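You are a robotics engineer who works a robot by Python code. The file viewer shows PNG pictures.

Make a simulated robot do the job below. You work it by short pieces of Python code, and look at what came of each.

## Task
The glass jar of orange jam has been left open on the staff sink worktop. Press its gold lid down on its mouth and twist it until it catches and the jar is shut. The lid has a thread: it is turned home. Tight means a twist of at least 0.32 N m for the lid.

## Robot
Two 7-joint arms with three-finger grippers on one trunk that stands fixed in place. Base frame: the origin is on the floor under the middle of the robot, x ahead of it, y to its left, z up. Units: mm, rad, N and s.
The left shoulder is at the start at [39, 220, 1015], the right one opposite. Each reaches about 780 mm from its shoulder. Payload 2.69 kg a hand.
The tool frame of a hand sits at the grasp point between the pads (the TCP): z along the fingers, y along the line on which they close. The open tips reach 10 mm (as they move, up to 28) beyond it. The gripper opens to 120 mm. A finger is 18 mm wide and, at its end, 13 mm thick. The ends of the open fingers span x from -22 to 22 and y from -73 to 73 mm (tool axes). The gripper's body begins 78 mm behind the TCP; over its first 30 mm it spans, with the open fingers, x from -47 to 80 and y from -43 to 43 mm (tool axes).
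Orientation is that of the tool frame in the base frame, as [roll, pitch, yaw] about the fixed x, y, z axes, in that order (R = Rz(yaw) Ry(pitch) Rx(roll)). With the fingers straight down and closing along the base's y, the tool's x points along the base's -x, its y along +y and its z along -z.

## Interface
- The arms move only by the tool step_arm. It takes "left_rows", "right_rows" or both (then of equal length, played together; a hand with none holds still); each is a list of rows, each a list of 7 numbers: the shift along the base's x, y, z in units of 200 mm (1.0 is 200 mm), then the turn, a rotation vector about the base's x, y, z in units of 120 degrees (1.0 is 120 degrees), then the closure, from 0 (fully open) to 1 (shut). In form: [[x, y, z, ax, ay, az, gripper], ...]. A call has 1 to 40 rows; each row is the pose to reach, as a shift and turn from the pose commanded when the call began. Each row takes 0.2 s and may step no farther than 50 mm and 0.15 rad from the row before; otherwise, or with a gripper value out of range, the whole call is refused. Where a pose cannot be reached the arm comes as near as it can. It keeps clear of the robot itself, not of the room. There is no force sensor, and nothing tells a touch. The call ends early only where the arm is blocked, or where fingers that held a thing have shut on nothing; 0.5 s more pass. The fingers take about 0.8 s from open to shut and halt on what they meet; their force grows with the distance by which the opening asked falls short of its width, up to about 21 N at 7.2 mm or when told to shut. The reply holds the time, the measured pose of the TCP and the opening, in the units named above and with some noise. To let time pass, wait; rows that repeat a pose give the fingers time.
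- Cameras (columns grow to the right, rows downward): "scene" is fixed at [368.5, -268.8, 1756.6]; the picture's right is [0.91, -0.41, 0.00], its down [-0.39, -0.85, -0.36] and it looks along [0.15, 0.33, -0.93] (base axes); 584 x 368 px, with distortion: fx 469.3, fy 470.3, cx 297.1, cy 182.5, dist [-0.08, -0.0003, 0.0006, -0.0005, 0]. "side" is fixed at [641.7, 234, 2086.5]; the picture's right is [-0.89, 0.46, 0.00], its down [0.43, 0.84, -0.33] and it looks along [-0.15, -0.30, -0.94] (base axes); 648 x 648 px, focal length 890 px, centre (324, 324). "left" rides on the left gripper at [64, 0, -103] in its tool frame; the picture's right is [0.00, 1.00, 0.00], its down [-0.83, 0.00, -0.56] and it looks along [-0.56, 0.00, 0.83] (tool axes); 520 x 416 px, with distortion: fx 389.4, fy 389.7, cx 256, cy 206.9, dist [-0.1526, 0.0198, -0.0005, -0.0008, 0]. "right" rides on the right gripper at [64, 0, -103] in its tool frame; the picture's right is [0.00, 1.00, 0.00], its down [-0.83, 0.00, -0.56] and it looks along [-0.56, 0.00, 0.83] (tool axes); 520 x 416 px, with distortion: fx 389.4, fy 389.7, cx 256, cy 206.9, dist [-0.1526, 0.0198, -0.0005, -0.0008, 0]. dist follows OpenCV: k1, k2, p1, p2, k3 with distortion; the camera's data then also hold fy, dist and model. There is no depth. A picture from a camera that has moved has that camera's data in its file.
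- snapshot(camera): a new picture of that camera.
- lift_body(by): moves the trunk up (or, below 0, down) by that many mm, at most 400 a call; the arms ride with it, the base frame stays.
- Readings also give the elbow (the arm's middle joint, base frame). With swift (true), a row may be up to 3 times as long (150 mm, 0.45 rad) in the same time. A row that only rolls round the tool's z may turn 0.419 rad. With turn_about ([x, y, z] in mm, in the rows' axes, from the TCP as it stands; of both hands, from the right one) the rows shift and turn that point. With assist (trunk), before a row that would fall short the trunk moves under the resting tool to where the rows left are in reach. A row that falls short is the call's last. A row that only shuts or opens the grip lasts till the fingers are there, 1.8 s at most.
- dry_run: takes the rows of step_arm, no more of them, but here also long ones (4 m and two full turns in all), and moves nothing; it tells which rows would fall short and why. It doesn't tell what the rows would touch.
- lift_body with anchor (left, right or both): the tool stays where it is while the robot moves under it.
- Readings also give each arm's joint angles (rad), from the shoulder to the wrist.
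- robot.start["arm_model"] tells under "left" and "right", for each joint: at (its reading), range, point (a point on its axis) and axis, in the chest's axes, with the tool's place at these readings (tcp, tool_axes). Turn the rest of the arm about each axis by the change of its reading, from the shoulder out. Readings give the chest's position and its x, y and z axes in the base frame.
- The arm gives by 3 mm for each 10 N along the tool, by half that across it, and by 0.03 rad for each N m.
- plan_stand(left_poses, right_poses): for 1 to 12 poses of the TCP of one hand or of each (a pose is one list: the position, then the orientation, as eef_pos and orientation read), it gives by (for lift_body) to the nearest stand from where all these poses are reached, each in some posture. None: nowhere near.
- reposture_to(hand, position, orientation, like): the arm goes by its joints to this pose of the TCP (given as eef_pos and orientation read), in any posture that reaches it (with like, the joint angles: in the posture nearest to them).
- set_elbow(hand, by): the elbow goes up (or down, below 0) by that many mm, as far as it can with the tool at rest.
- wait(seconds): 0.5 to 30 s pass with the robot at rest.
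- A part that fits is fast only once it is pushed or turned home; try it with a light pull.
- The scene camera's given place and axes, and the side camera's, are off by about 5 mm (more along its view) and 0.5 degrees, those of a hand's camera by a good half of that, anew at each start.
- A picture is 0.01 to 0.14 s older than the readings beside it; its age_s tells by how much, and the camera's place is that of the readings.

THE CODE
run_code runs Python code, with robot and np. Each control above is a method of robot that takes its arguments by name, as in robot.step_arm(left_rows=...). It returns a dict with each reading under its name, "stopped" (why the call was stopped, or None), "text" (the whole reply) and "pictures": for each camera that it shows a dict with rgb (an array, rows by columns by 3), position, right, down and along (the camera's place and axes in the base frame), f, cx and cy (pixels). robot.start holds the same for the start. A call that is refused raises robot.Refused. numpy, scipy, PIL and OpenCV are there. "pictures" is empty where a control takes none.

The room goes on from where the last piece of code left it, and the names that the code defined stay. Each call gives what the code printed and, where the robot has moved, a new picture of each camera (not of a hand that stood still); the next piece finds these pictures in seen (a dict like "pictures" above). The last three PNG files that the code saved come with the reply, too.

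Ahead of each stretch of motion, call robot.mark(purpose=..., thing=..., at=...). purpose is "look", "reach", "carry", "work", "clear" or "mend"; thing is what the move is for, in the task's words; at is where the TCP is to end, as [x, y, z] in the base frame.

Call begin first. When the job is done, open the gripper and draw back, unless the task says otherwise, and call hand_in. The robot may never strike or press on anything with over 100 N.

Request:
begin()

```text
The code runs in /workdir/runs/start0.
time_s: 0.0
left_eef_pos: [334.5, 76.1, 1124.5]
left_orientation: [3.141, 0.0, -3.141]
left_opening: 120.1
left_joint angles: [2.96, 0.33, 1.285, 1.4, -0.639, -1.827, 1.051]
left_elbow: [193.7, 288.2, 1253.6]
right_eef_pos: [346.2, -213.4, 1123.9]
right_orientation: [-3.141, -0.001, 3.141]
right_opening: 120.0
right_joint angles: [2.96, 0.675, 1.258, 1.496, -0.801, -1.979, 0.859]
right_elbow: [172.5, -380.8, 1221.2]
trunk travel left (down, up): [-382.0, 56.0]
chest position: [20.6, -0.9, 1022.2]
chest axes: [[0.934, -0.0002, -0.3572], [0.0002, 1.0, 0.0], [0.3572, -0.0001, 0.934]]
at 0 s; pictures: scene, right, left, side
```

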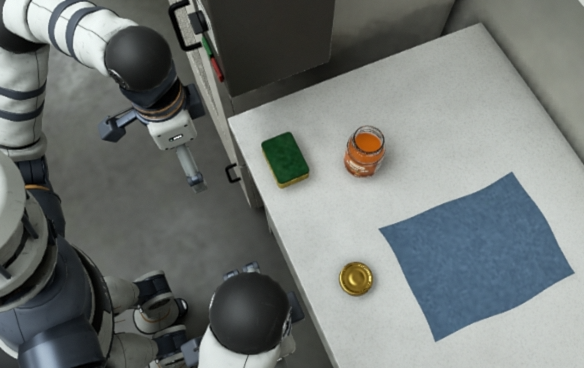

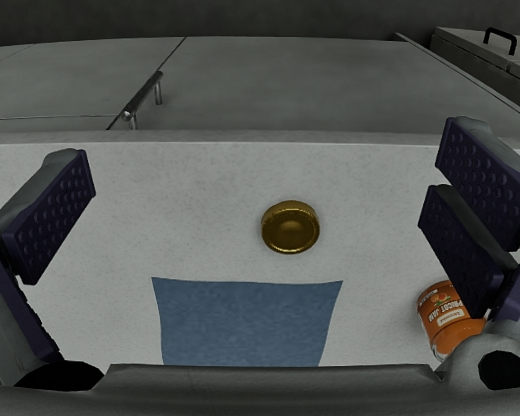

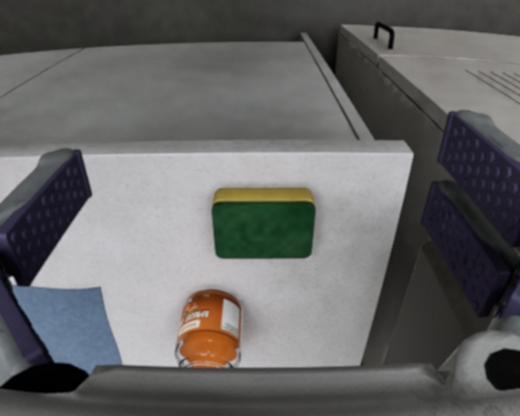

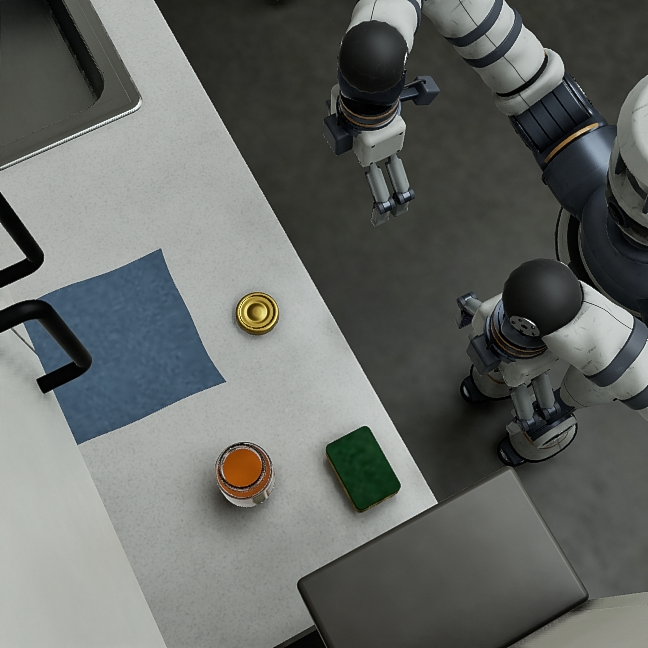

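```python
import numpy as np, cv2, json
from PIL import Image
S=robot.start
for k,v in S.items():
    if k not in('pictures','text'): print(k, v)
for c,p in S['pictures'].items():
    print(c,{k:(v if k!='rgb' else v.shape) for k,v in p.items()})
def crop(p,x0,y0,x1,y1,s,name):
    im=Image.fromarray(p['rgb'][y0:y1,x0:x1]).resize(((x1-x0)*s,(y1-y0)*s),Image.BICUBIC); im.save(name); return im
P=S['pictures']
crop(P['side'],200,280,300,520,6,'a.png')
crop(P['scene'],320,110,410,310,7,'b.png')
crop(P['right'],240,180,500,380,5,'c.png')
```

```text
stopped None
time_s 0.0
left_eef_pos [334.5, 76.1, 1124.5]
left_orientation [3.141, 0.0, -3.141]
left_opening 120.1
left_joint angles [2.96, 0.33, 1.285, 1.4, -0.639, -1.827, 1.051]
left_elbow [193.7, 288.2, 1253.6]
right_eef_pos [346.2, -213.4, 1123.9]
right_orientation [-3.141, -0.001, 3.141]
right_opening 120.0
right_joint angles [2.96, 0.675, 1.258, 1.496, -0.801, -1.979, 0.859]
right_elbow [172.5, -380.8, 1221.2]
trunk travel left (down, up) [-382.0, 56.0]
chest position [20.6, -0.9, 1022.2]
chest axes [[0.934, -0.0002, -0.3572], [0.0002, 1.0, 0.0], [0.3572, -0.0001, 0.934]]
arm_model {'left': {'at': [2.96008, 0.32934, 1.28474, 1.39906, -0.63931, -1.82753, 1.05121], 'range': [[-1.15192, 2.96706], [-0.40143, 2.56563], [-2.56563, 2.56563], [0.03491, 2.51327], [-2.86234, 2.86234], [-2.00713, 2.00713], [-3.00197, 3.00197]], 'point': [[20.0, 154.2, 0.0], [20.0, 220.2, 0.0], [34.9, 248.5, 81.3], [79.2, 288.7, 278.2], [113.2, 229.9, 338.2], [178.6, 76.5, 413.0], [198.3, 76.5, 361.7]], 'axis': [[0.0, -1.0, 0.0], [-0.9836, 0.0, 0.1806], [-0.1709, -0.3234, -0.9307], [0.9271, 0.2671, -0.263], [-0.3579, 0.8391, -0.4096], [-0.8104, -0.4971, -0.3102], [-0.3577, 0.0006, 0.9338]], 'slides': [False, False, False, False, False, False, False],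 'tcp': [257.4, 76.4, 207.2], 'tool_axes': [[-0.9338, -0.0006, -0.3577], [-0.0004, 1.0, -0.0008], [0.3577, -0.0006, -0.9338]]}, 'right': {'at': [2.96008, 0.67474, 1.25908, 1.49592, -0.80041, -1.97955, 0.85853], 'range': [[-1.15192, 2.96706], [-0.40143, 2.56563], [-2.56563, 2.56563], [0.03491, 2.51327], [-2.86234, 2.86234], [-2.00713, 2.00713], [-3.00197, 3.00197]], 'point': [[20.0, -154.2, 0.0], [20.0, -220.2, 0.0], [32.3, -274.8, 67.1], [72.6, -381.1, 238.6], [111.7, -340.6, 309.6], [188.2, -213.7, 416.6], [207.9, -213.7, 365.2]], 'axis': [[0.0, -1.0, 0.0], [0.9836, 0.0, -0.1806], [0.141, -0.6247, 0.768], [-0.9016, 0.2394, 0.3603], [0.4184, 0.6944, 0.5855], [0.7068, -0.6538, 0.2702], [0.3571, 0.0, -0.9341]], 'slides': [False, False, False, False, False, False, False], 'tcp': [266.9, -213.7, 210.7], 'tool_axes': [[-0.9341, 0.0002, -0.3571], [0.0002, 1.0, 0.0], [0.3571, 0.0, -0.9341]]}}
scene {'position': array([ 368.5, -268.8, 1756.6]), 'right': array([ 0.9107, -0.4131,  0.    ]), 'down': array([-0.3855, -0.8499, -0.3593]), 'along': array([ 0.1484,  0.3272, -0.9332]), 'f': 469.3, 'cx': 297.1, 'cy': 182.5, 'fy': 470.3, 'dist': array([-0.08  , -0.0003,  0.0006, -0.0005,  0.    ]), 'model': 'radial', 'age_s': 0.05, 'rgb': (368, 584, 3)}
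right {'position': array([ 281.8, -213.3, 1225.1]), 'right': array([-5.5e-03,  1.0e+00,  6.0e-04]), 'down': array([0.8311, 0.0043, 0.5561]), 'along': array([ 0.5561,  0.0036, -0.8311]), 'f': 389.4, 'cx': 256.0, 'cy': 206.9, 'fy': 389.7, 'dist': array([-0.1526,  0.0198, -0.0005, -0.0008,  0.    ]), 'model': 'radial', 'age_s': 0.033, 'rgb': (416, 520, 3)}
left {'position': array([ 269.9,   77.4, 1228.6]), 'right': array([ 4.9e-03,  1.0e+00, -4.0e-04]), 'down': array([ 0.8311, -0.0038,  0.5561]), 'along': array([ 0.5561, -0.003 , -0.8311]), 'f': 389.4, 'cx': 256.0, 'cy': 206.9, 'fy': 389.7, 'dist': array([-0.1526,  0.0198, -0.0005, -0.0008,  0.    ]), 'model': 'radial', 'age_s': 0.022, 'rgb': (416, 520, 3)}
side {'position': array([ 641.7,  234. , 2086.5]), 'right': array([-0.8878,  0.4602,  0.    ]), 'down': array([ 0.4338,  0.8368, -0.3342]), 'along': array([-0.1538, -0.2967, -0.9425]), 'f': 890.2, 'cx': 324.0, 'cy': 324.0, 'age_s': 0.047, 'rgb': (648, 648, 3)}
at 0 s; pictures: a.png, b.png, c.png
```

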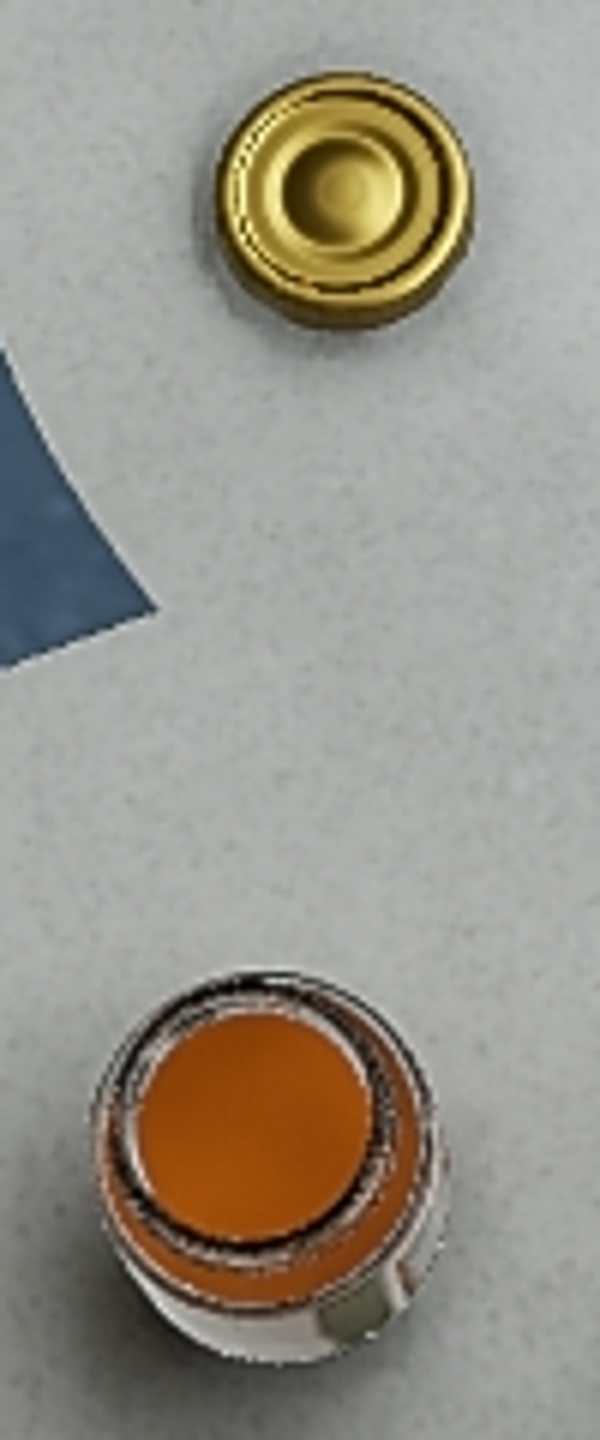

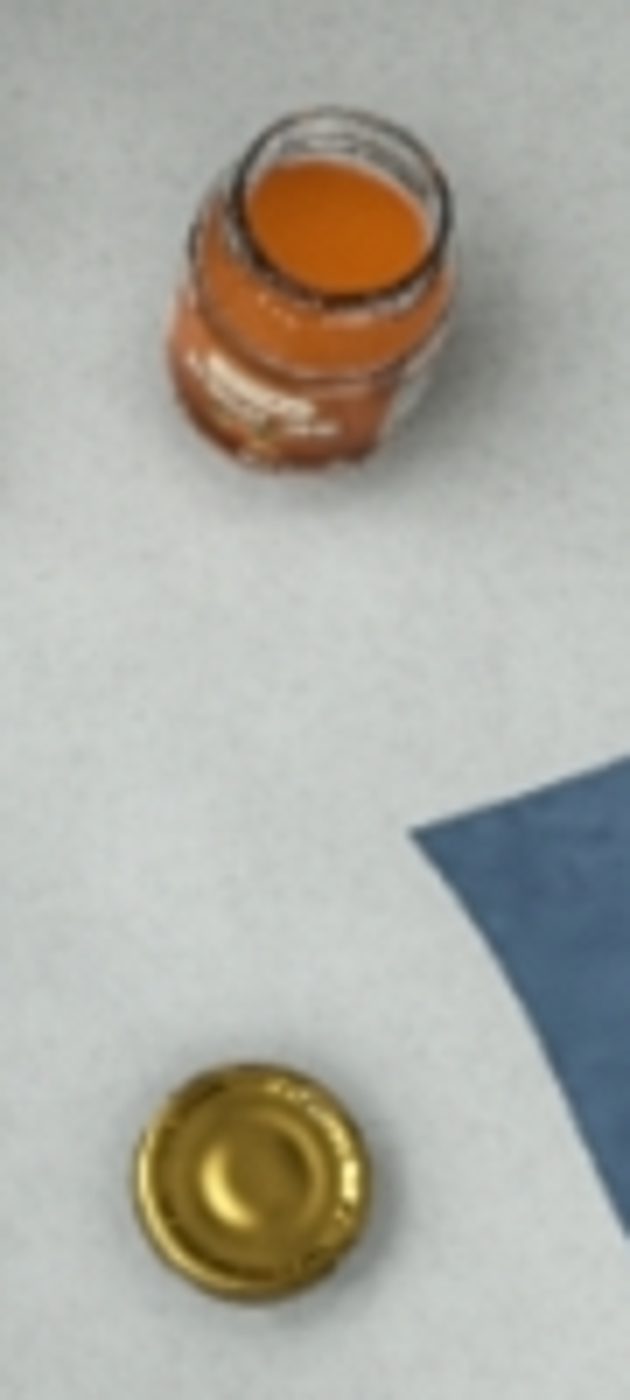

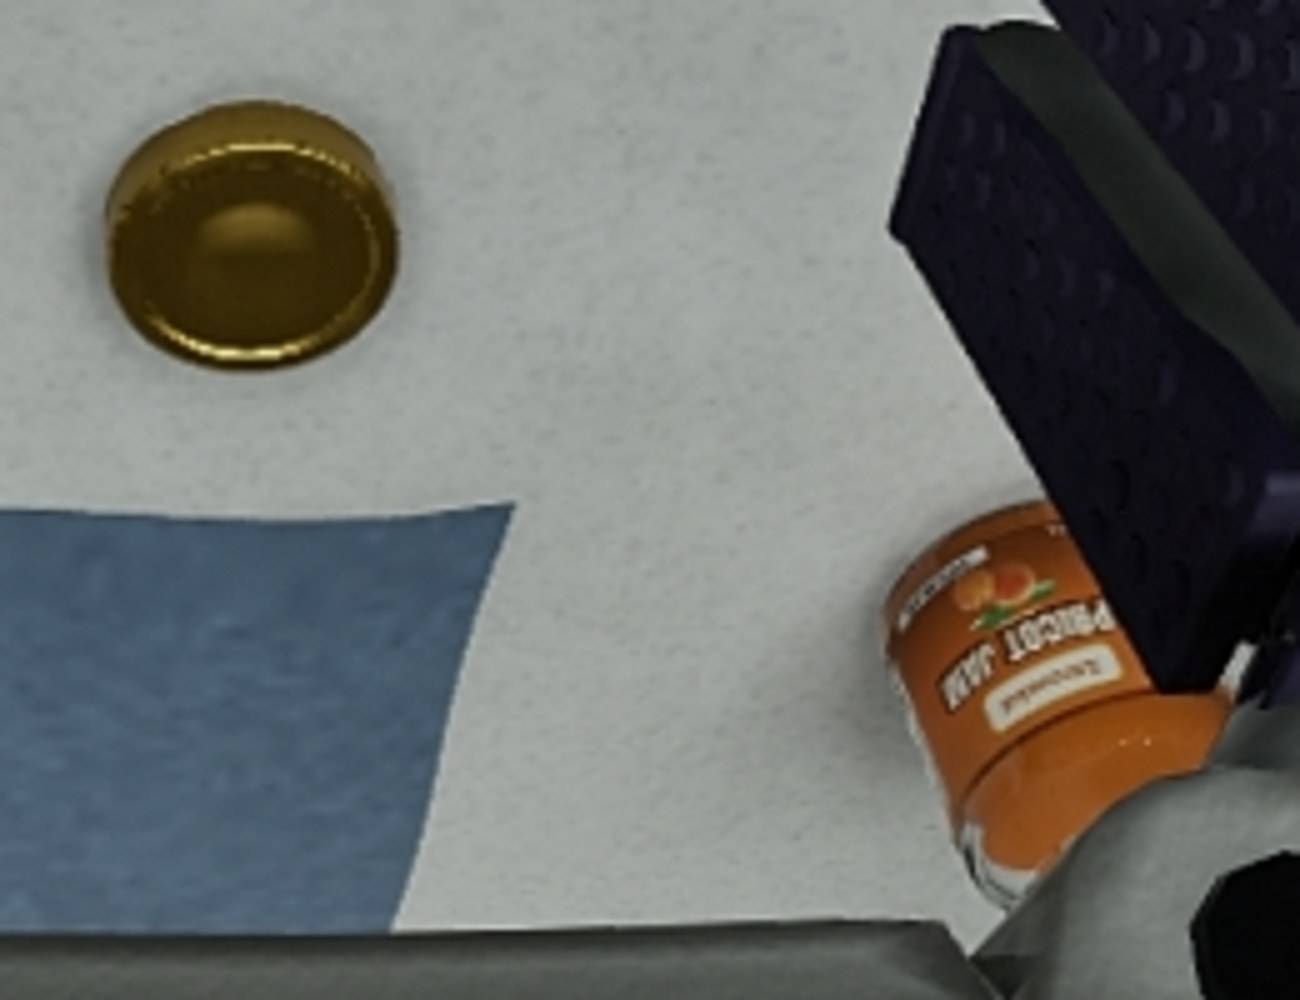

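```python
from scipy.spatial.transform import Rotation as Rot
from scipy.optimize import least_squares
def KD(p):
    K=np.array([[p['f'],0,p['cx']],[0,p.get('fy',p['f']),p['cy']],[0,0,1.]]); D=np.array(p.get('dist',np.zeros(5)),float); return K,D
def CR(p):
    M=np.array([p['right'],p['down'],p['along']],float); u,s,vt=np.linalg.svd(M); return u@vt
def ray(p,u,v):
    K,D=KD(p); xy=cv2.undistortPointsIter(np.array([[[u,v]]],float),K,D,None,None,(3,100,1e-10))[0,0]
    d=CR(p).T@np.array([xy[0],xy[1],1]); return np.array(p['position'],float),d/np.linalg.norm(d)
def proj(p,X):
    X=np.atleast_2d(np.array(X,float)); K,D=KD(p); Xc=(X-p['position'])@CR(p).T
    return cv2.projectPoints(Xc,np.zeros(3),np.zeros(3),K,D)[0][:,0]
def onz(p,u,v,z):
    o,d=ray(p,u,v); return o+d*(z-o[2])/d[2]
def tri(obs):
    A=np.zeros((3,3));b=np.zeros(3);R=[]
    for p,u,v in obs:
        o,d=ray(p,u,v);M=np.eye(3)-np.outer(d,d);A+=M;b+=M@o;R.append((o,M))
    X=np.linalg.solve(A,b); return X.round(1),[round(float(np.linalg.norm(M@(X-o))),1) for o,M in R]
sc,sd,ri,le=P['scene'],P['side'],P['right'],P['left']
print('cloth corner',tri([(sd,200+158/6,280+609/6),(sc,320+410/7,110+831/7),(ri,240+516/5,180+502/5),(le,101.5,287.5)]))
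print(' hands only',tri([(ri,240+516/5,180+502/5),(le,101.5,287.5)]))
print('cloth corner2',tri([(sd,161,249),(sc,436,342),(ri,152,277)]))
print('lid top',tri([(sd,200+345/6,280+192/6),(sc,320+256/7,110+1178/7),(ri,240+253/5,180+256/5)]))
print('jar mouth',tri([(sd,200+252/6,280+1118/6),(sc,320+342/7,110+206/7)]))
print('worktop corner',tri([(sc,228,119),(le,412,153)]))
crop(le,150,170,330,380,6,'a.png')
crop(sc,150,0,450,220,4,'b.png')
crop(sd,200,400,648,648,3,'c.png')
```

```text
cloth corner (array([ 605. , -116.2,  902.4]), [9.6, 1.5, 7.7, 4.0])
 hands only (array([ 600.7, -110.2,  904. ]), [1.8, 1.8])
cloth corner2 (array([ 604.2, -342.3,  898.5]), [9.4, 0.6, 9.0])
lid top (array([ 522.2, -184.6,  917.9]), [8.2, 0.9, 8.8])
jar mouth (array([ 637.5,   13.3, 1011.8]), [1.6, 1.6])
worktop corner (array([434.2, 229.2, 886. ]), [2.4, 2.4])
at 0 s; pictures: a.png, b.png, c.png
```

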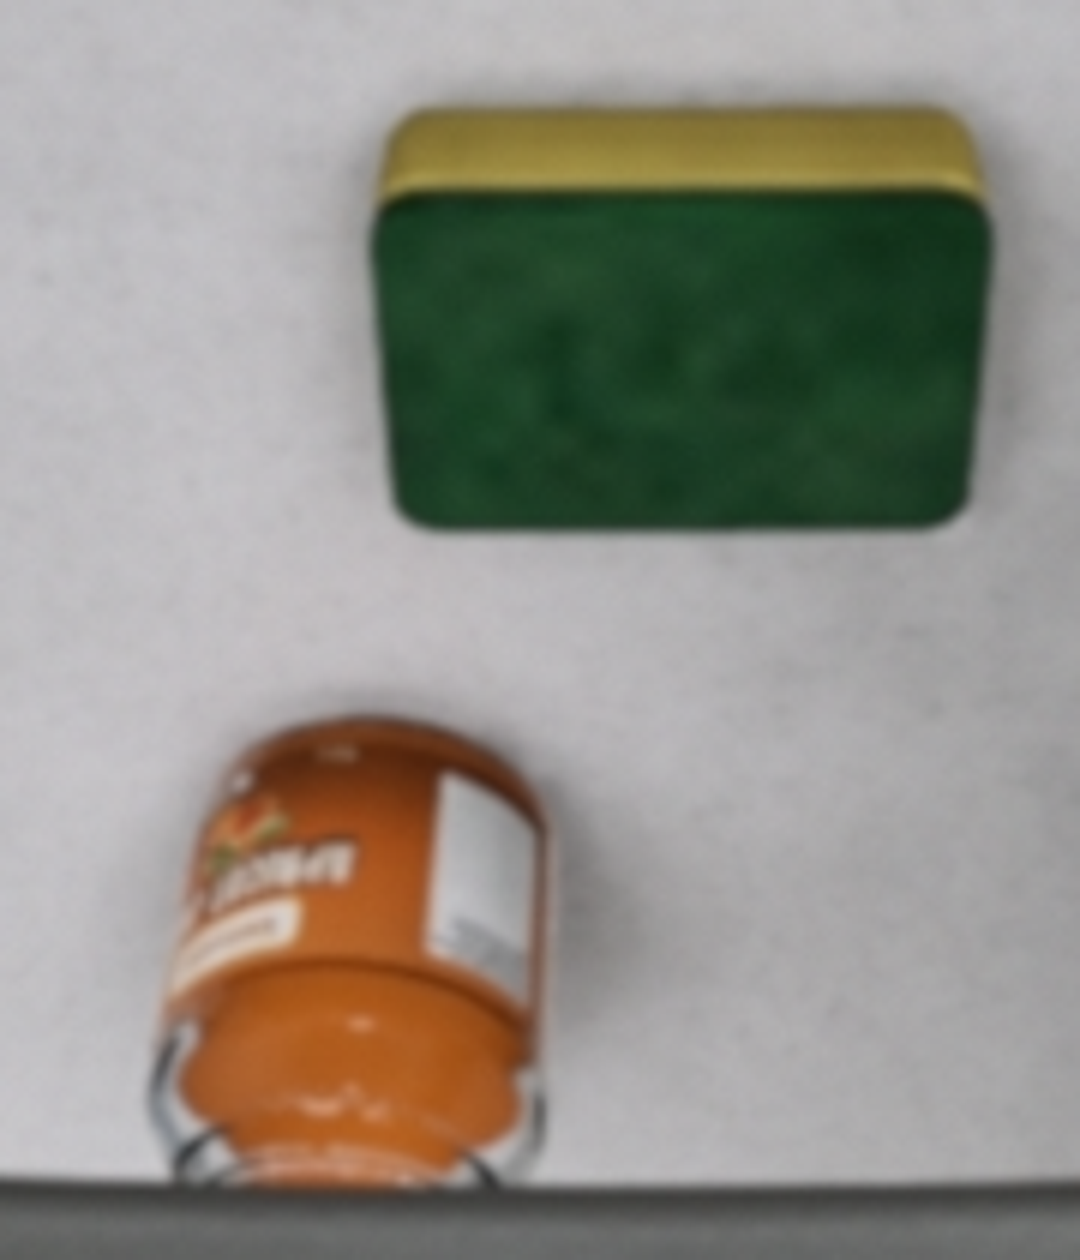

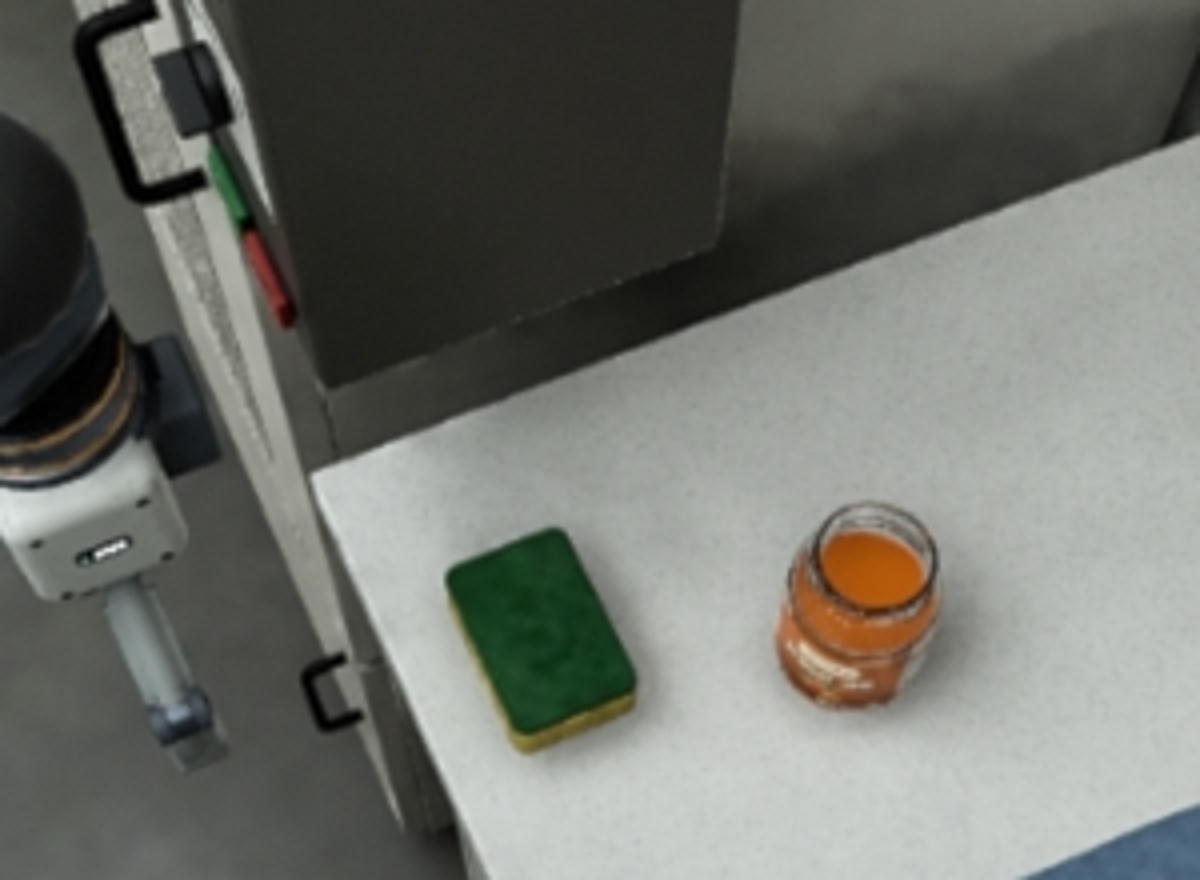

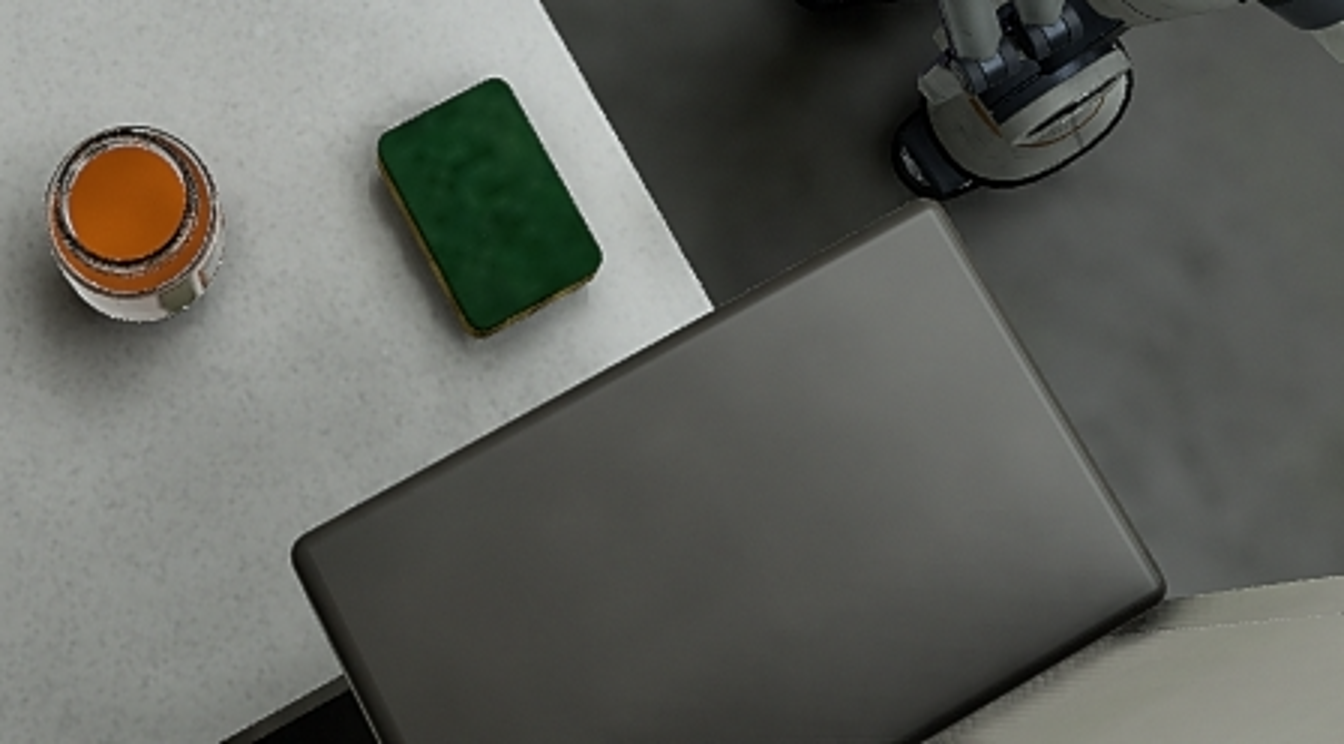

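```python
def xyint(a,b):
    o1,d1=ray(*a);o2,d2=ray(*b)
    t=np.linalg.solve(np.array([d1[:2],-d2[:2]]).T,(o2-o1)[:2]);return (o1+t[0]*d1).round(),(o2+t[1]*d2).round()
print('box front',xyint((sc,232.5,97),(sd,511,466)))
print('box back',xyint((sc,329.5,61),(sd,297,582)))
for z in (1300,1400,1450,1500,1600): print('cupboard',z,onz(sd,165,648,z).round(),onz(sd,50,390,z).round(),'handle',onz(sd,90,362,z).round(),onz(sd,42,260,z).round())
for uv in [(326,446),(367,424),(402,488),(360,511)]: print('sponge',onz(sd,*uv,930).round())
for uv in [(211,201),(316,201),(311,258),(216,258)]: print('sponge',onz(le,*uv,930).round())
for p,uv in [(sd,(155,0)),(sd,(437,503)),(sc,(228,119)),(sc,(336,367)),(sc,(481,23))]: print('edge',onz(p,*uv,900).round())
def mosaic(items,r=14,s=12,name='a.png',cols=4):
    tiles=[]
    for p,u,v in items:
        u,v=int(u),int(v)
        im=cv2.copyMakeBorder(p['rgb'],r,r,r,r,cv2.BORDER_CONSTANT)[v:v+2*r,u:u+2*r]
        im=cv2.resize(im,None,fx=s,fy=s,interpolation=cv2.INTER_CUBIC).copy()
        cv2.drawMarker(im,(r*s,r*s),(255,0,0),cv2.MARKER_CROSS,10,1)
        cv2.putText(im,f'{u},{v}',(3,14),0,0.5,(255,255,0),1)
        tiles.append(im)
    while len(tiles)%cols: tiles.append(tiles[0]*0)
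    Image.fromarray(np.vstack([np.hstack(tiles[i:i+cols]) for i in range(0,len(tiles),cols)])).save(name)
mosaic([(sd,226,381),(sc,378,228),(ri,343,280),(le,101,287),(sd,161,249),(sc,436,342),(ri,152,277),(sd,78,443),(sc,512,171),(sc,228,119),(le,412,153),(sc,574,272)])
```

```text
box front (array([ 447.,  186., 1025.]), array([ 447.,  186., 1371.]))
box back (array([ 641.,  185., 1023.]), array([ 641.,  185., 1335.]))
cupboard 1300 [ 762.  179. 1300.] [ 765.  -72. 1300.] handle [ 722.  -80. 1300.] [ 724. -196. 1300.]
cupboard 1400 [ 747.  186. 1400.] [ 749.  -33. 1400.] handle [ 712.  -40. 1400.] [ 714. -142. 1400.]
cupboard 1450 [ 739.  190. 1450.] [ 741.  -14. 1450.] handle [ 707.  -20. 1450.] [ 708. -114. 1450.]
cupboard 1500 [ 731.  193. 1500.] [ 734.    6. 1500.] handle [ 702.   -0. 1500.] [ 703.  -87. 1500.]
cupboard 1600 [ 716.  200. 1600.] [ 718.   45. 1600.] handle [ 692.   40. 1600.] [ 693.  -32. 1600.]
sponge [529.  22. 930.]
sponge [467.  21. 930.]
sponge [467. 116. 930.]
sponge [529. 117. 930.]
sponge [463.  35. 930.]
sponge [463. 131. 930.]
sponge [533. 132. 930.]
sponge [532.  35. 930.]
edge [ 435. -761.  900.]
edge [431. 152. 900.]
edge [433. 219. 900.]
edge [ 426. -305.  900.]
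edge [1055.  215.  900.]
at 0 s; pictures: a.png
```

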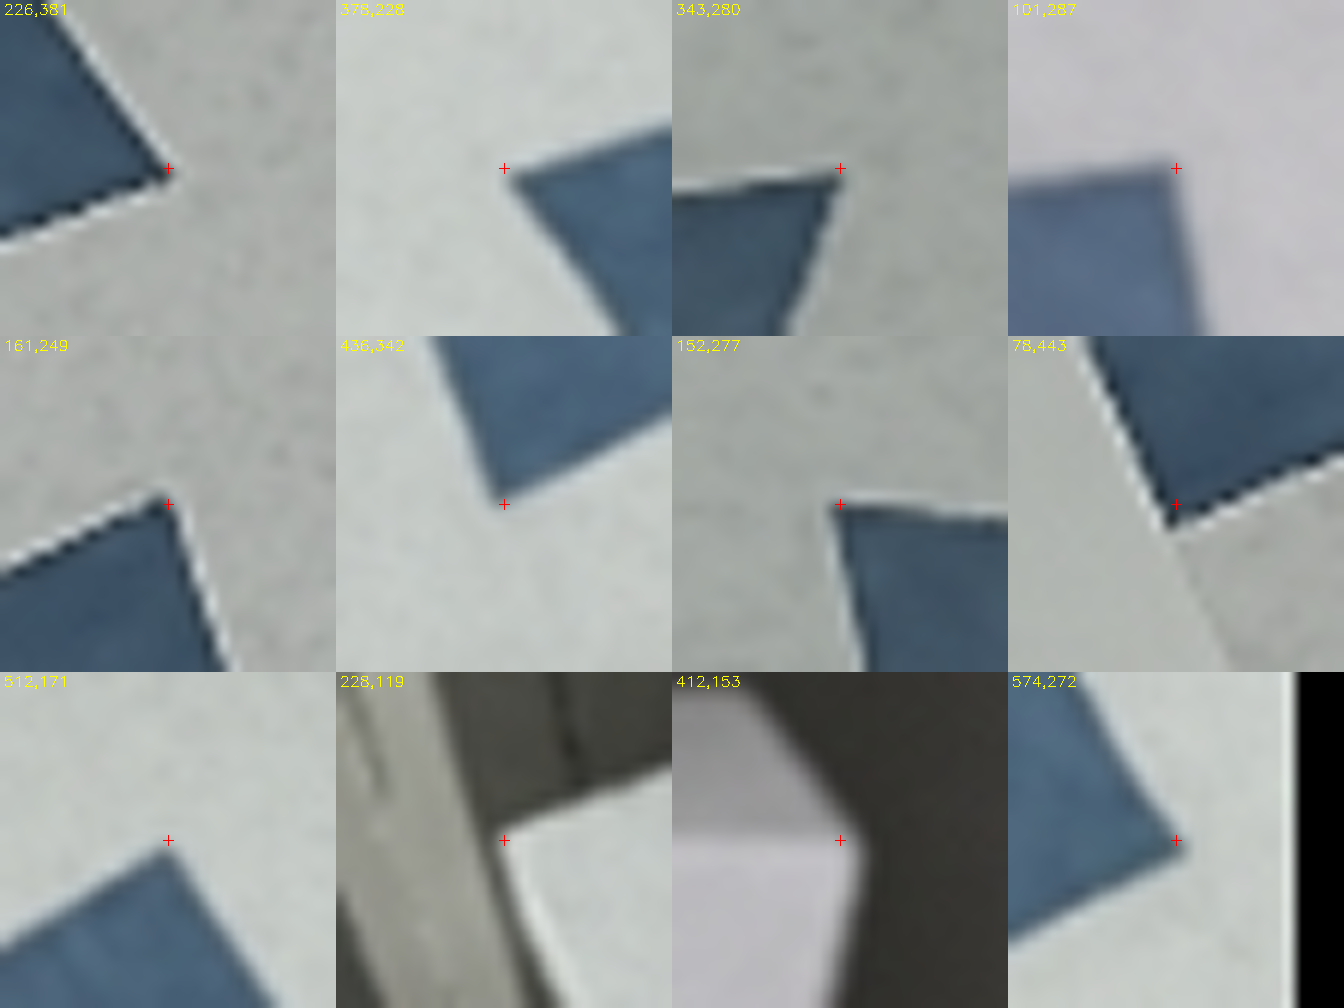

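```python
def green_corners(p):
    im=p['rgb'].astype(float); m=((im[...,1]-im[...,0])>12)&((im[...,1]-im[...,2])>8)
    n,l,st,c=cv2.connectedComponentsWithStats(m.astype(np.uint8)); i=1+np.argmax(st[1:,4])
    yy,xx=np.nonzero(l==i)
    cnt=cv2.findContours((l==i).astype(np.uint8),cv2.RETR_EXTERNAL,cv2.CHAIN_APPROX_NONE)[0][0][:,0]+0.5
    W=np.array([onz(p,u,v,928) for u,v in cnt])[:,:2].astype(np.float32)
    M=cv2.moments(W); c=np.array([M['m10']/M['m00'],M['m01']/M['m00'],928])
    print(cv2.minAreaRect(W)); return tuple(proj(p,c)[0])
sp={k:green_corners(P[k]) for k in('scene','side','left')}
obs={'A':{'side':(226.5,381.9),'scene':(378.3,228.8),'right':(343.5,280.4),'left':(100.8,287)},
'B':{'side':(161.3,248.1),'scene':(435.5,342.1),'right':(151.2,277)},
'C':{'scene':(227.5,118.3),'left':(414.2,152.7)},
'S':sp,
'L':{'side':(200+345/6,280+192/6),'scene':(320+256/7,110+1178/7),'right':(240+253/5,180+254/5)},
'J':{'side':(200+252/6,280+1118/6),'scene':(320+342/7,110+206/7)}}
cams=['scene','side','right','left']
def adj(p,d):
    q=dict(p); M=CR(p); q['position']=p['position']+M.T@d[:3]; M2=Rot.from_rotvec(d[3:]).as_matrix().T@M
    q['right'],q['down'],q['along']=M2; return q
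names=list(obs)
def res(x):
    D=x[:24].reshape(4,6); X=x[24:].reshape(-1,3); r=[]
    Q={c:adj(P[c],D[i]) for i,c in enumerate(cams)}
    for j,n in enumerate(names):
        for c,uv in obs[n].items(): r+=list((proj(Q[c],X[j])[0]-uv)/0.5)
    for i,c in enumerate(cams):
        k=1 if i<2 else .55
        r+=list(D[i,:3]/(np.array([3.5,3.5,6])*k))+list(D[i,3:]/(np.radians(.35)*k))
    r+=[(X[0,2]-X[1,2])/.5,(X[0,2]-1-X[2,2])/1]
    return np.array(r)
x0=np.r_[np.zeros(24),np.concatenate([tri([(P[c],*uv) for c,uv in obs[n].items()])[0] for n in names])]
s=least_squares(res,x0,x_scale='jac'); cov=np.linalg.inv(s.jac.T@s.jac)
print(s.cost); DD=s.x[:24].reshape(4,6); print(np.c_[DD[:,:3],np.degrees(DD[:,3:])].round(2))
for j,n in enumerate(names): print(n,s.x[24+3*j:27+3*j].round(1),np.sqrt(np.diag(cov))[24+3*j:27+3*j].round(1))
Q={c:adj(P[c],DD[i]) for i,c in enumerate(cams)}
crop(sd,300,0,460,240,5,'a.png'); crop(sc,80,10,230,210,6,'b.png'); crop(sd,440,240,620,470,5,'c.png')
```

```text
((500.77093505859375, 79.95355224609375), (65.87449645996094, 97.05377197265625), 0.3006761074066162)
((498.4701843261719, 68.9887466430664), (65.71953582763672, 95.65117645263672), 0.20489485561847687)
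((500.3427734375, 83.46232604980469), (97.34217071533203, 68.3173599243164), 89.74506378173828)
3.9043304836153605
[[-2.   -1.07  0.62  0.15 -0.26 -0.16]
 [ 1.24  1.72  0.4  -0.42  0.44  0.15]
 [-1.11  0.95 -1.33 -0.08 -0.11 -0.04]
 [-0.04 -0.42  1.8   0.06  0.03  0.03]]
A [ 602.1 -111.1  902.3] [2.7 1.7 3.4]
B [ 598.8 -335.2  902.2] [2.8 2.3 3.4]
C [427.2 226.3 901.3] [2.3 2.6 3.5]
S [495.5  83.6 932.4] [2.4 1.8 3.3]
L [ 520.4 -178.7  914.3] [2.4 1.7 3.5]
J [ 635.    23.5 1003.7] [2.7 1.7 3.3]
at 0 s; pictures: a.png, b.png, c.png
```

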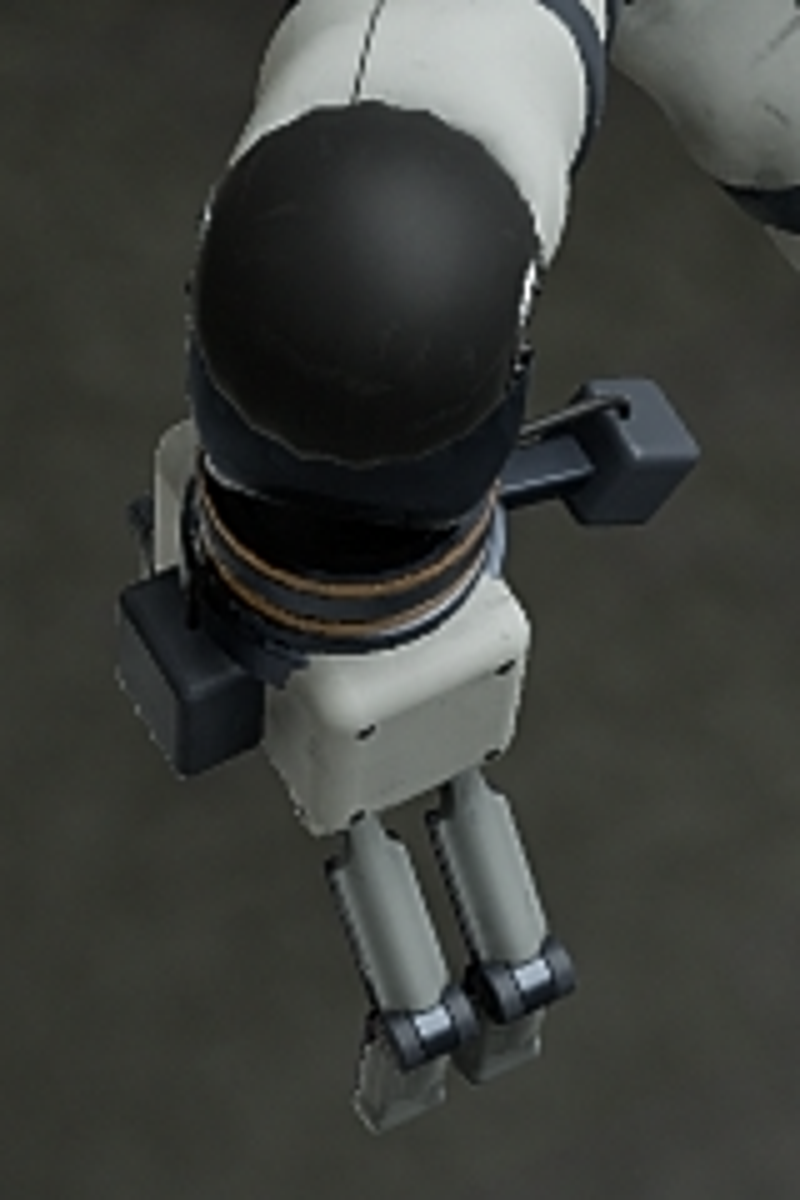

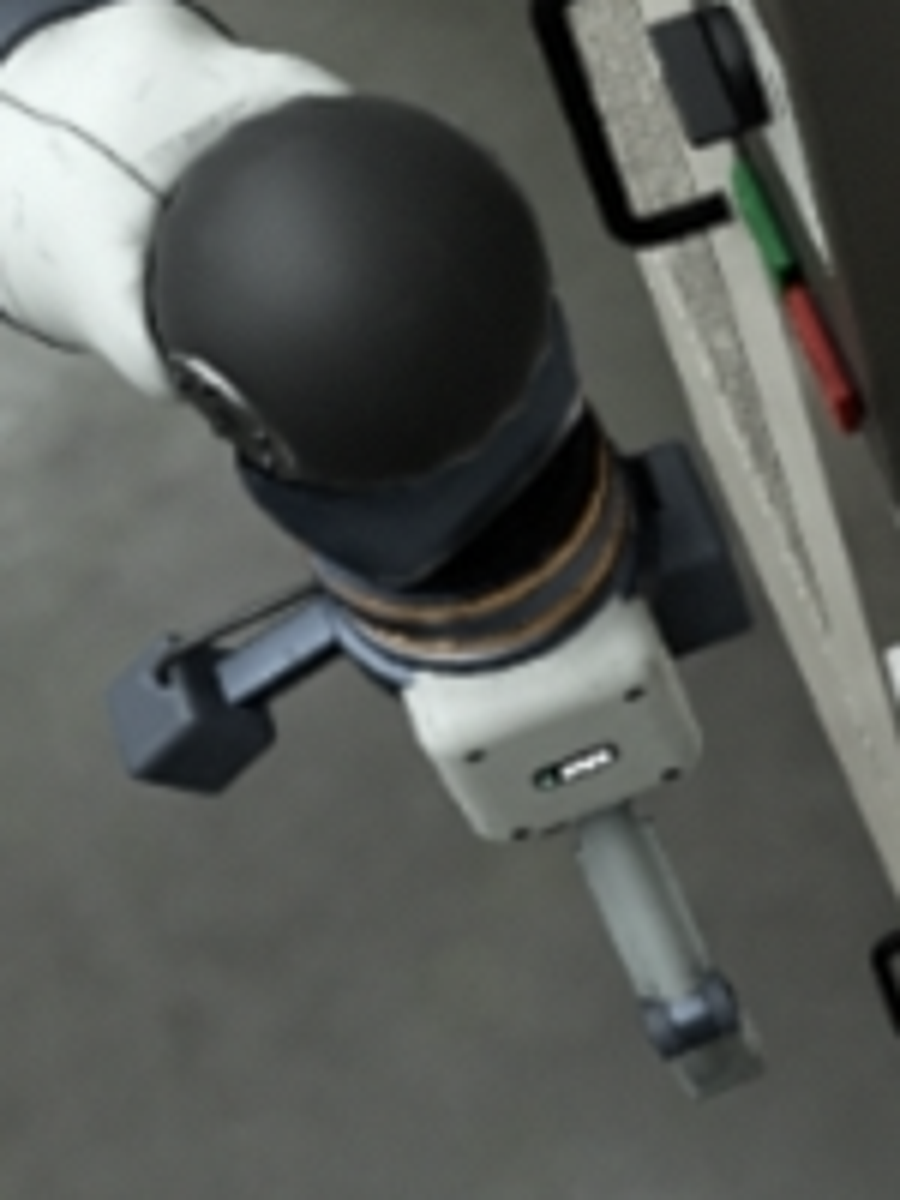

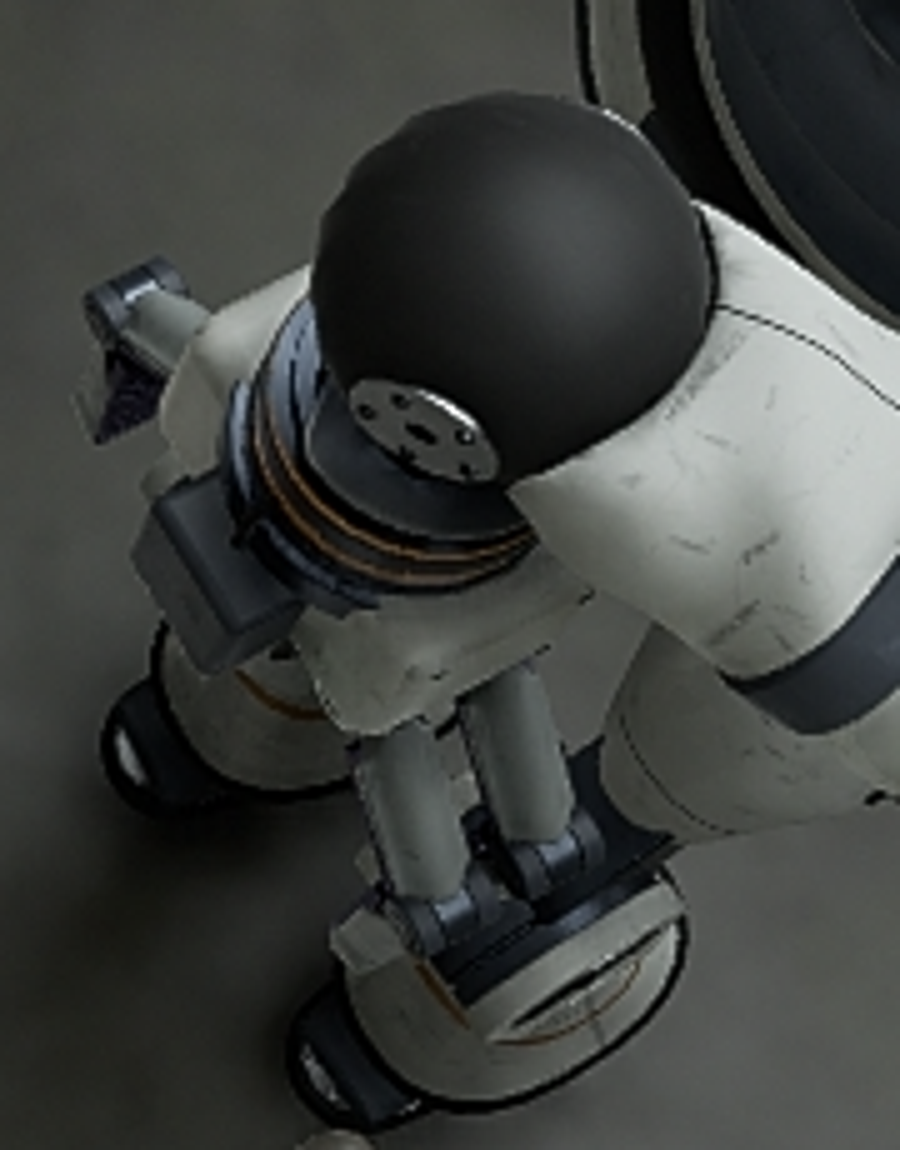

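```python
def Rdown(phi):  # fingers down, turned by phi (deg, ccw from above) from the start attitude
    return Rot.from_euler('z',phi,degrees=True)*Rot.from_matrix(np.diag([-1.,1,-1]))
def Rside(head,tilt):  # camera up
    h,t=np.radians([head,tilt]); z=np.array([np.cos(h)*np.cos(t),np.sin(h)*np.cos(t),-np.sin(t)])
    x=np.array([np.cos(h)*np.sin(t),np.sin(h)*np.sin(t),np.cos(t)]); return Rot.from_matrix(np.array([x,np.cross(z,x),z]).T)
def pose(p,R): return [float(a) for a in p]+[float(a) for a in R.as_euler('xyz')]
def show(r): 
    print(r['text'] if isinstance(r,dict) and 'text' in r else r)
show(robot.plan_stand(right_poses=[pose([520,-179,928],Rdown(0))]))
show(robot.plan_stand(right_poses=[pose([635,23,1020],Rdown(0))]))
show(robot.plan_stand(right_poses=[pose([635,23,1060],Rdown(0))]))
for h in (0,-20,-40):
  for t in (10,20):
    print(h,t); show(robot.plan_stand(right_poses=[pose([635,23,1060],Rdown(0)),pose([520,-179,928],Rdown(0))],left_poses=[pose([635,23,950],Rside(h,t)),pose([550,23-85*np.tan(np.radians(h)),1000],Rside(h,t))]))
```

```text
by: 0.0
by: None
by: None
0 10
by: None
0 20
by: None
-20 10
by: None
-20 20
by: None
-40 10
by: None
-40 20
by: None
at 0 s; pictures: scene, side
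```

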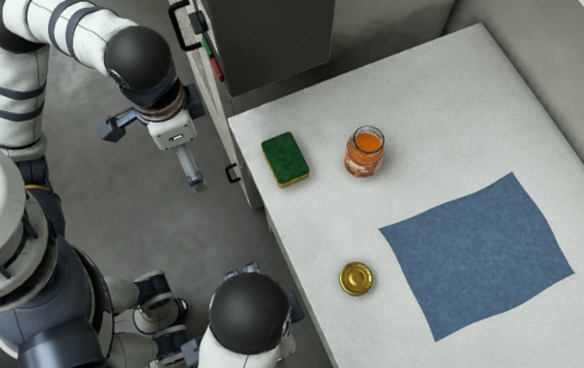

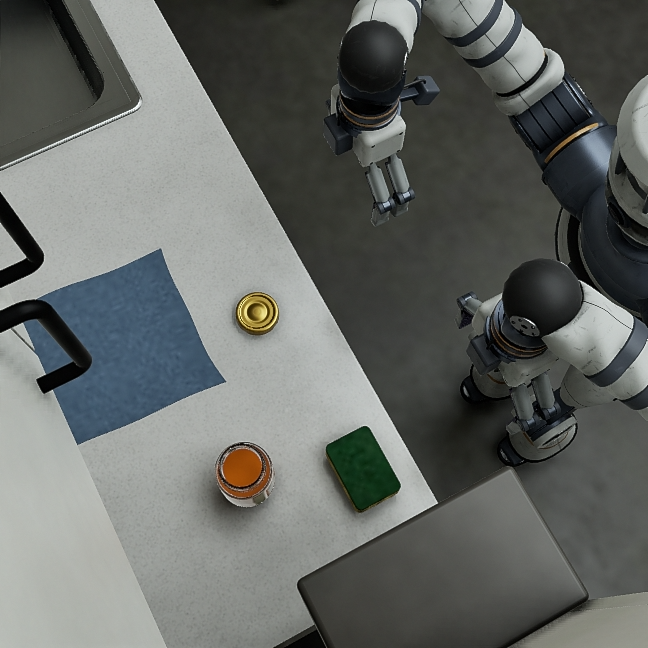

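```python
AM=S['arm_model']
def fk(h,q,st=S):
    m=AM[h]; R=np.eye(3); t=np.zeros(3); pts=[]
    for i in range(7):
        a=np.array(m['axis'][i]);a/=np.linalg.norm(a);p=np.array(m['point'][i]); pts.append(R@p+t)
        Ri=Rot.from_rotvec(a*(q[i]-m['at'][i])).as_matrix(); t=R@(p-Ri@p)+t; R=R@Ri
    C=np.array(st['chest axes']).T;c=np.array(st['chest position'])
    return C@(R@m['tcp']+t)+c, C@R@np.array(m['tool_axes']).T, np.array(pts)@C.T+c
for h in('left','right'):
    p,R,pts=fk(h,S[h+'_joint angles']);print(p.round(1),pts[[1,3,5]].round())
def ik(h,p,R,q0,w=3.):
    lo,hi=np.array(AM[h]['range']).T
    def f(q):
        a,B,_=fk(h,q); return np.r_[a-p,300*Rot.from_matrix(B@R.as_matrix().T).as_rotvec(),w*(q-q0)]
    s=least_squares(f,np.clip(q0,lo+1e-4,hi-1e-4),bounds=(lo,hi)); return s.x,np.linalg.norm(s.fun[:6])
def intool(u,v,y):
    p=dict(ri); p.update(position=np.array([64,0,-103.]),right=[0,1,0],down=[-.8311,0,-.5561],along=[-.5561,0,.8311]); o,d=ray(p,u,v); return (o+d*(y-o[1])/d[1]).round(1)
for uv in [(85,150),(95,195),(25,285),(3,235)]: print(intool(*uv,-60))
for uv in [(446,118),(435,166),(428,186),(418,225),(473,318),(497,277)]: print(intool(*uv,60))
for x,y in [(480,-60),(490,-80),(500,-80),(510,-80),(520,-80),(500,-60),(530,-100),(560,-60)]:
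    print(x,y,robot.plan_stand(right_poses=[pose([x,y,1055],Rdown(150)),pose([x,y,1015],Rdown(0))],left_poses=[pose([x,y,955],Rside(-25,20))])['text'])
def follow(h,q,wps,n=12):
    p0,R0,_=fk(h,q);R0=Rot.from_matrix(R0)
    for p1,R1 in wps:
        rv=(R1*R0.inv()).as_rotvec()
        for s_ in np.linspace(0,1,n+1)[1:]:
            q,e=ik(h,p0+(np.array(p1)-p0)*s_,Rot.from_rotvec(rv*s_)*R0,q)
        print(q.round(2),round(e,1),fk(h,q)[2][[3,5]].round().tolist()); p0,R0=np.array(p1),R1
    return q
for sg in(1,-1):
    print('left',sg); follow('left',np.array(S['left_joint angles']),[([440,50,1070],Rside(0,55)*Rot.from_euler('z',90*sg,degrees=True)),([560,23,982],Rside(0,20)),([631,23,955],Rside(0,20)),([490,-80,955],Rside(-25,20))])
print('right');follow('right',np.array(S['right_joint angles']),[([520,-179,990],Rdown(90)),([520,-179,928],Rdown(90)),([490,-80,1050],Rdown(170)),([490,-80,1020],Rdown(170))])
```

```text
[ 334.9   75.4 1123.7] [[  39.  219. 1015.]
 [ 194.  288. 1254.]
 [ 335.   76. 1344.]]
[ 345.4 -214.9 1123.4] [[  39. -221. 1015.]
 [ 174. -382. 1219.]
 [ 345. -215. 1344.]]
[  7.1 -60.   17.9]
[-10.9 -60.   16.9]
[ -5.6 -60.  -35.5]
[ 10.6 -60.  -35.2]
[22.2 60.   9.9]
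[ 5.4 60.   9.1]
[-3.  60.  10.3]
[-19.5  60.    9.7]
[-17.4  60.  -36.5]
[ -0.6  60.  -37.8]
480 -60 by: None
490 -80 by: None
500 -80 by: None
510 -80 by: None
520 -80 by: None
500 -60 by: None
530 -100 by: None
560 -60 by: None
left 1
[ 2.97  0.34  1.18  1.77 -1.22 -1.27  2.86] 0.0 [[194.0, 293.0, 1252.0], [314.0, 50.0, 1250.0]]
[2.7  0.11 0.87 1.9  0.82 1.11 2.14] 0.0 [[262.0, 231.0, 1205.0], [353.0, 23.0, 1057.0]]
[2.54 0.06 0.81 1.59 0.76 0.96 2.06] 0.0 [[291.0, 216.0, 1164.0], [424.0, 23.0, 1030.0]]
[2.64 0.09 0.96 2.06 0.53 1.   2.19] 0.0 [[272.0, 222.0, 1193.0], [302.0, 7.0, 1030.0]]
left -1
[ 2.78  0.39  1.41  1.77 -1.37 -1.46 -0.22] 0.0 [[228.0, 305.0, 1221.0], [314.0, 50.0, 1250.0]]
[ 2.67  0.14  0.91  1.9  -2.33 -1.15 -1.04] 0.0 [[267.0, 238.0, 1198.0], [353.0, 23.0, 1057.0]]
[ 2.51  0.08  0.85  1.6  -2.4  -0.99 -1.12] 0.0 [[294.0, 223.0, 1158.0], [424.0, 23.0, 1030.0]]
[ 2.61  0.11  0.99  2.06 -2.62 -1.02 -0.99] 0.0 [[277.0, 227.0, 1186.0], [302.0, 8.0, 1030.0]]
right
[ 2.42  0.38  1.36  0.98 -1.19 -1.8  -0.97] 0.0 [[291.0, -304.0, 1139.0], [520.0, -179.0, 1210.0]]
[ 2.33  0.45  1.34  1.15 -1.23 -1.66 -0.9 ] 0.0 [[295.0, -324.0, 1114.0], [520.0, -179.0, 1148.0]]
[ 2.46  0.12  1.54  0.81 -1.2  -1.95 -2.21] 0.0 [[292.0, -229.0, 1161.0], [490.0, -80.0, 1270.0]]
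[ 2.42  0.19  1.53  0.96 -1.2  -1.88 -2.15] 0.0 [[298.0, -247.0, 1149.0], [490.0, -80.0, 1240.0]]
at 0 s; pictures: scene, side
```

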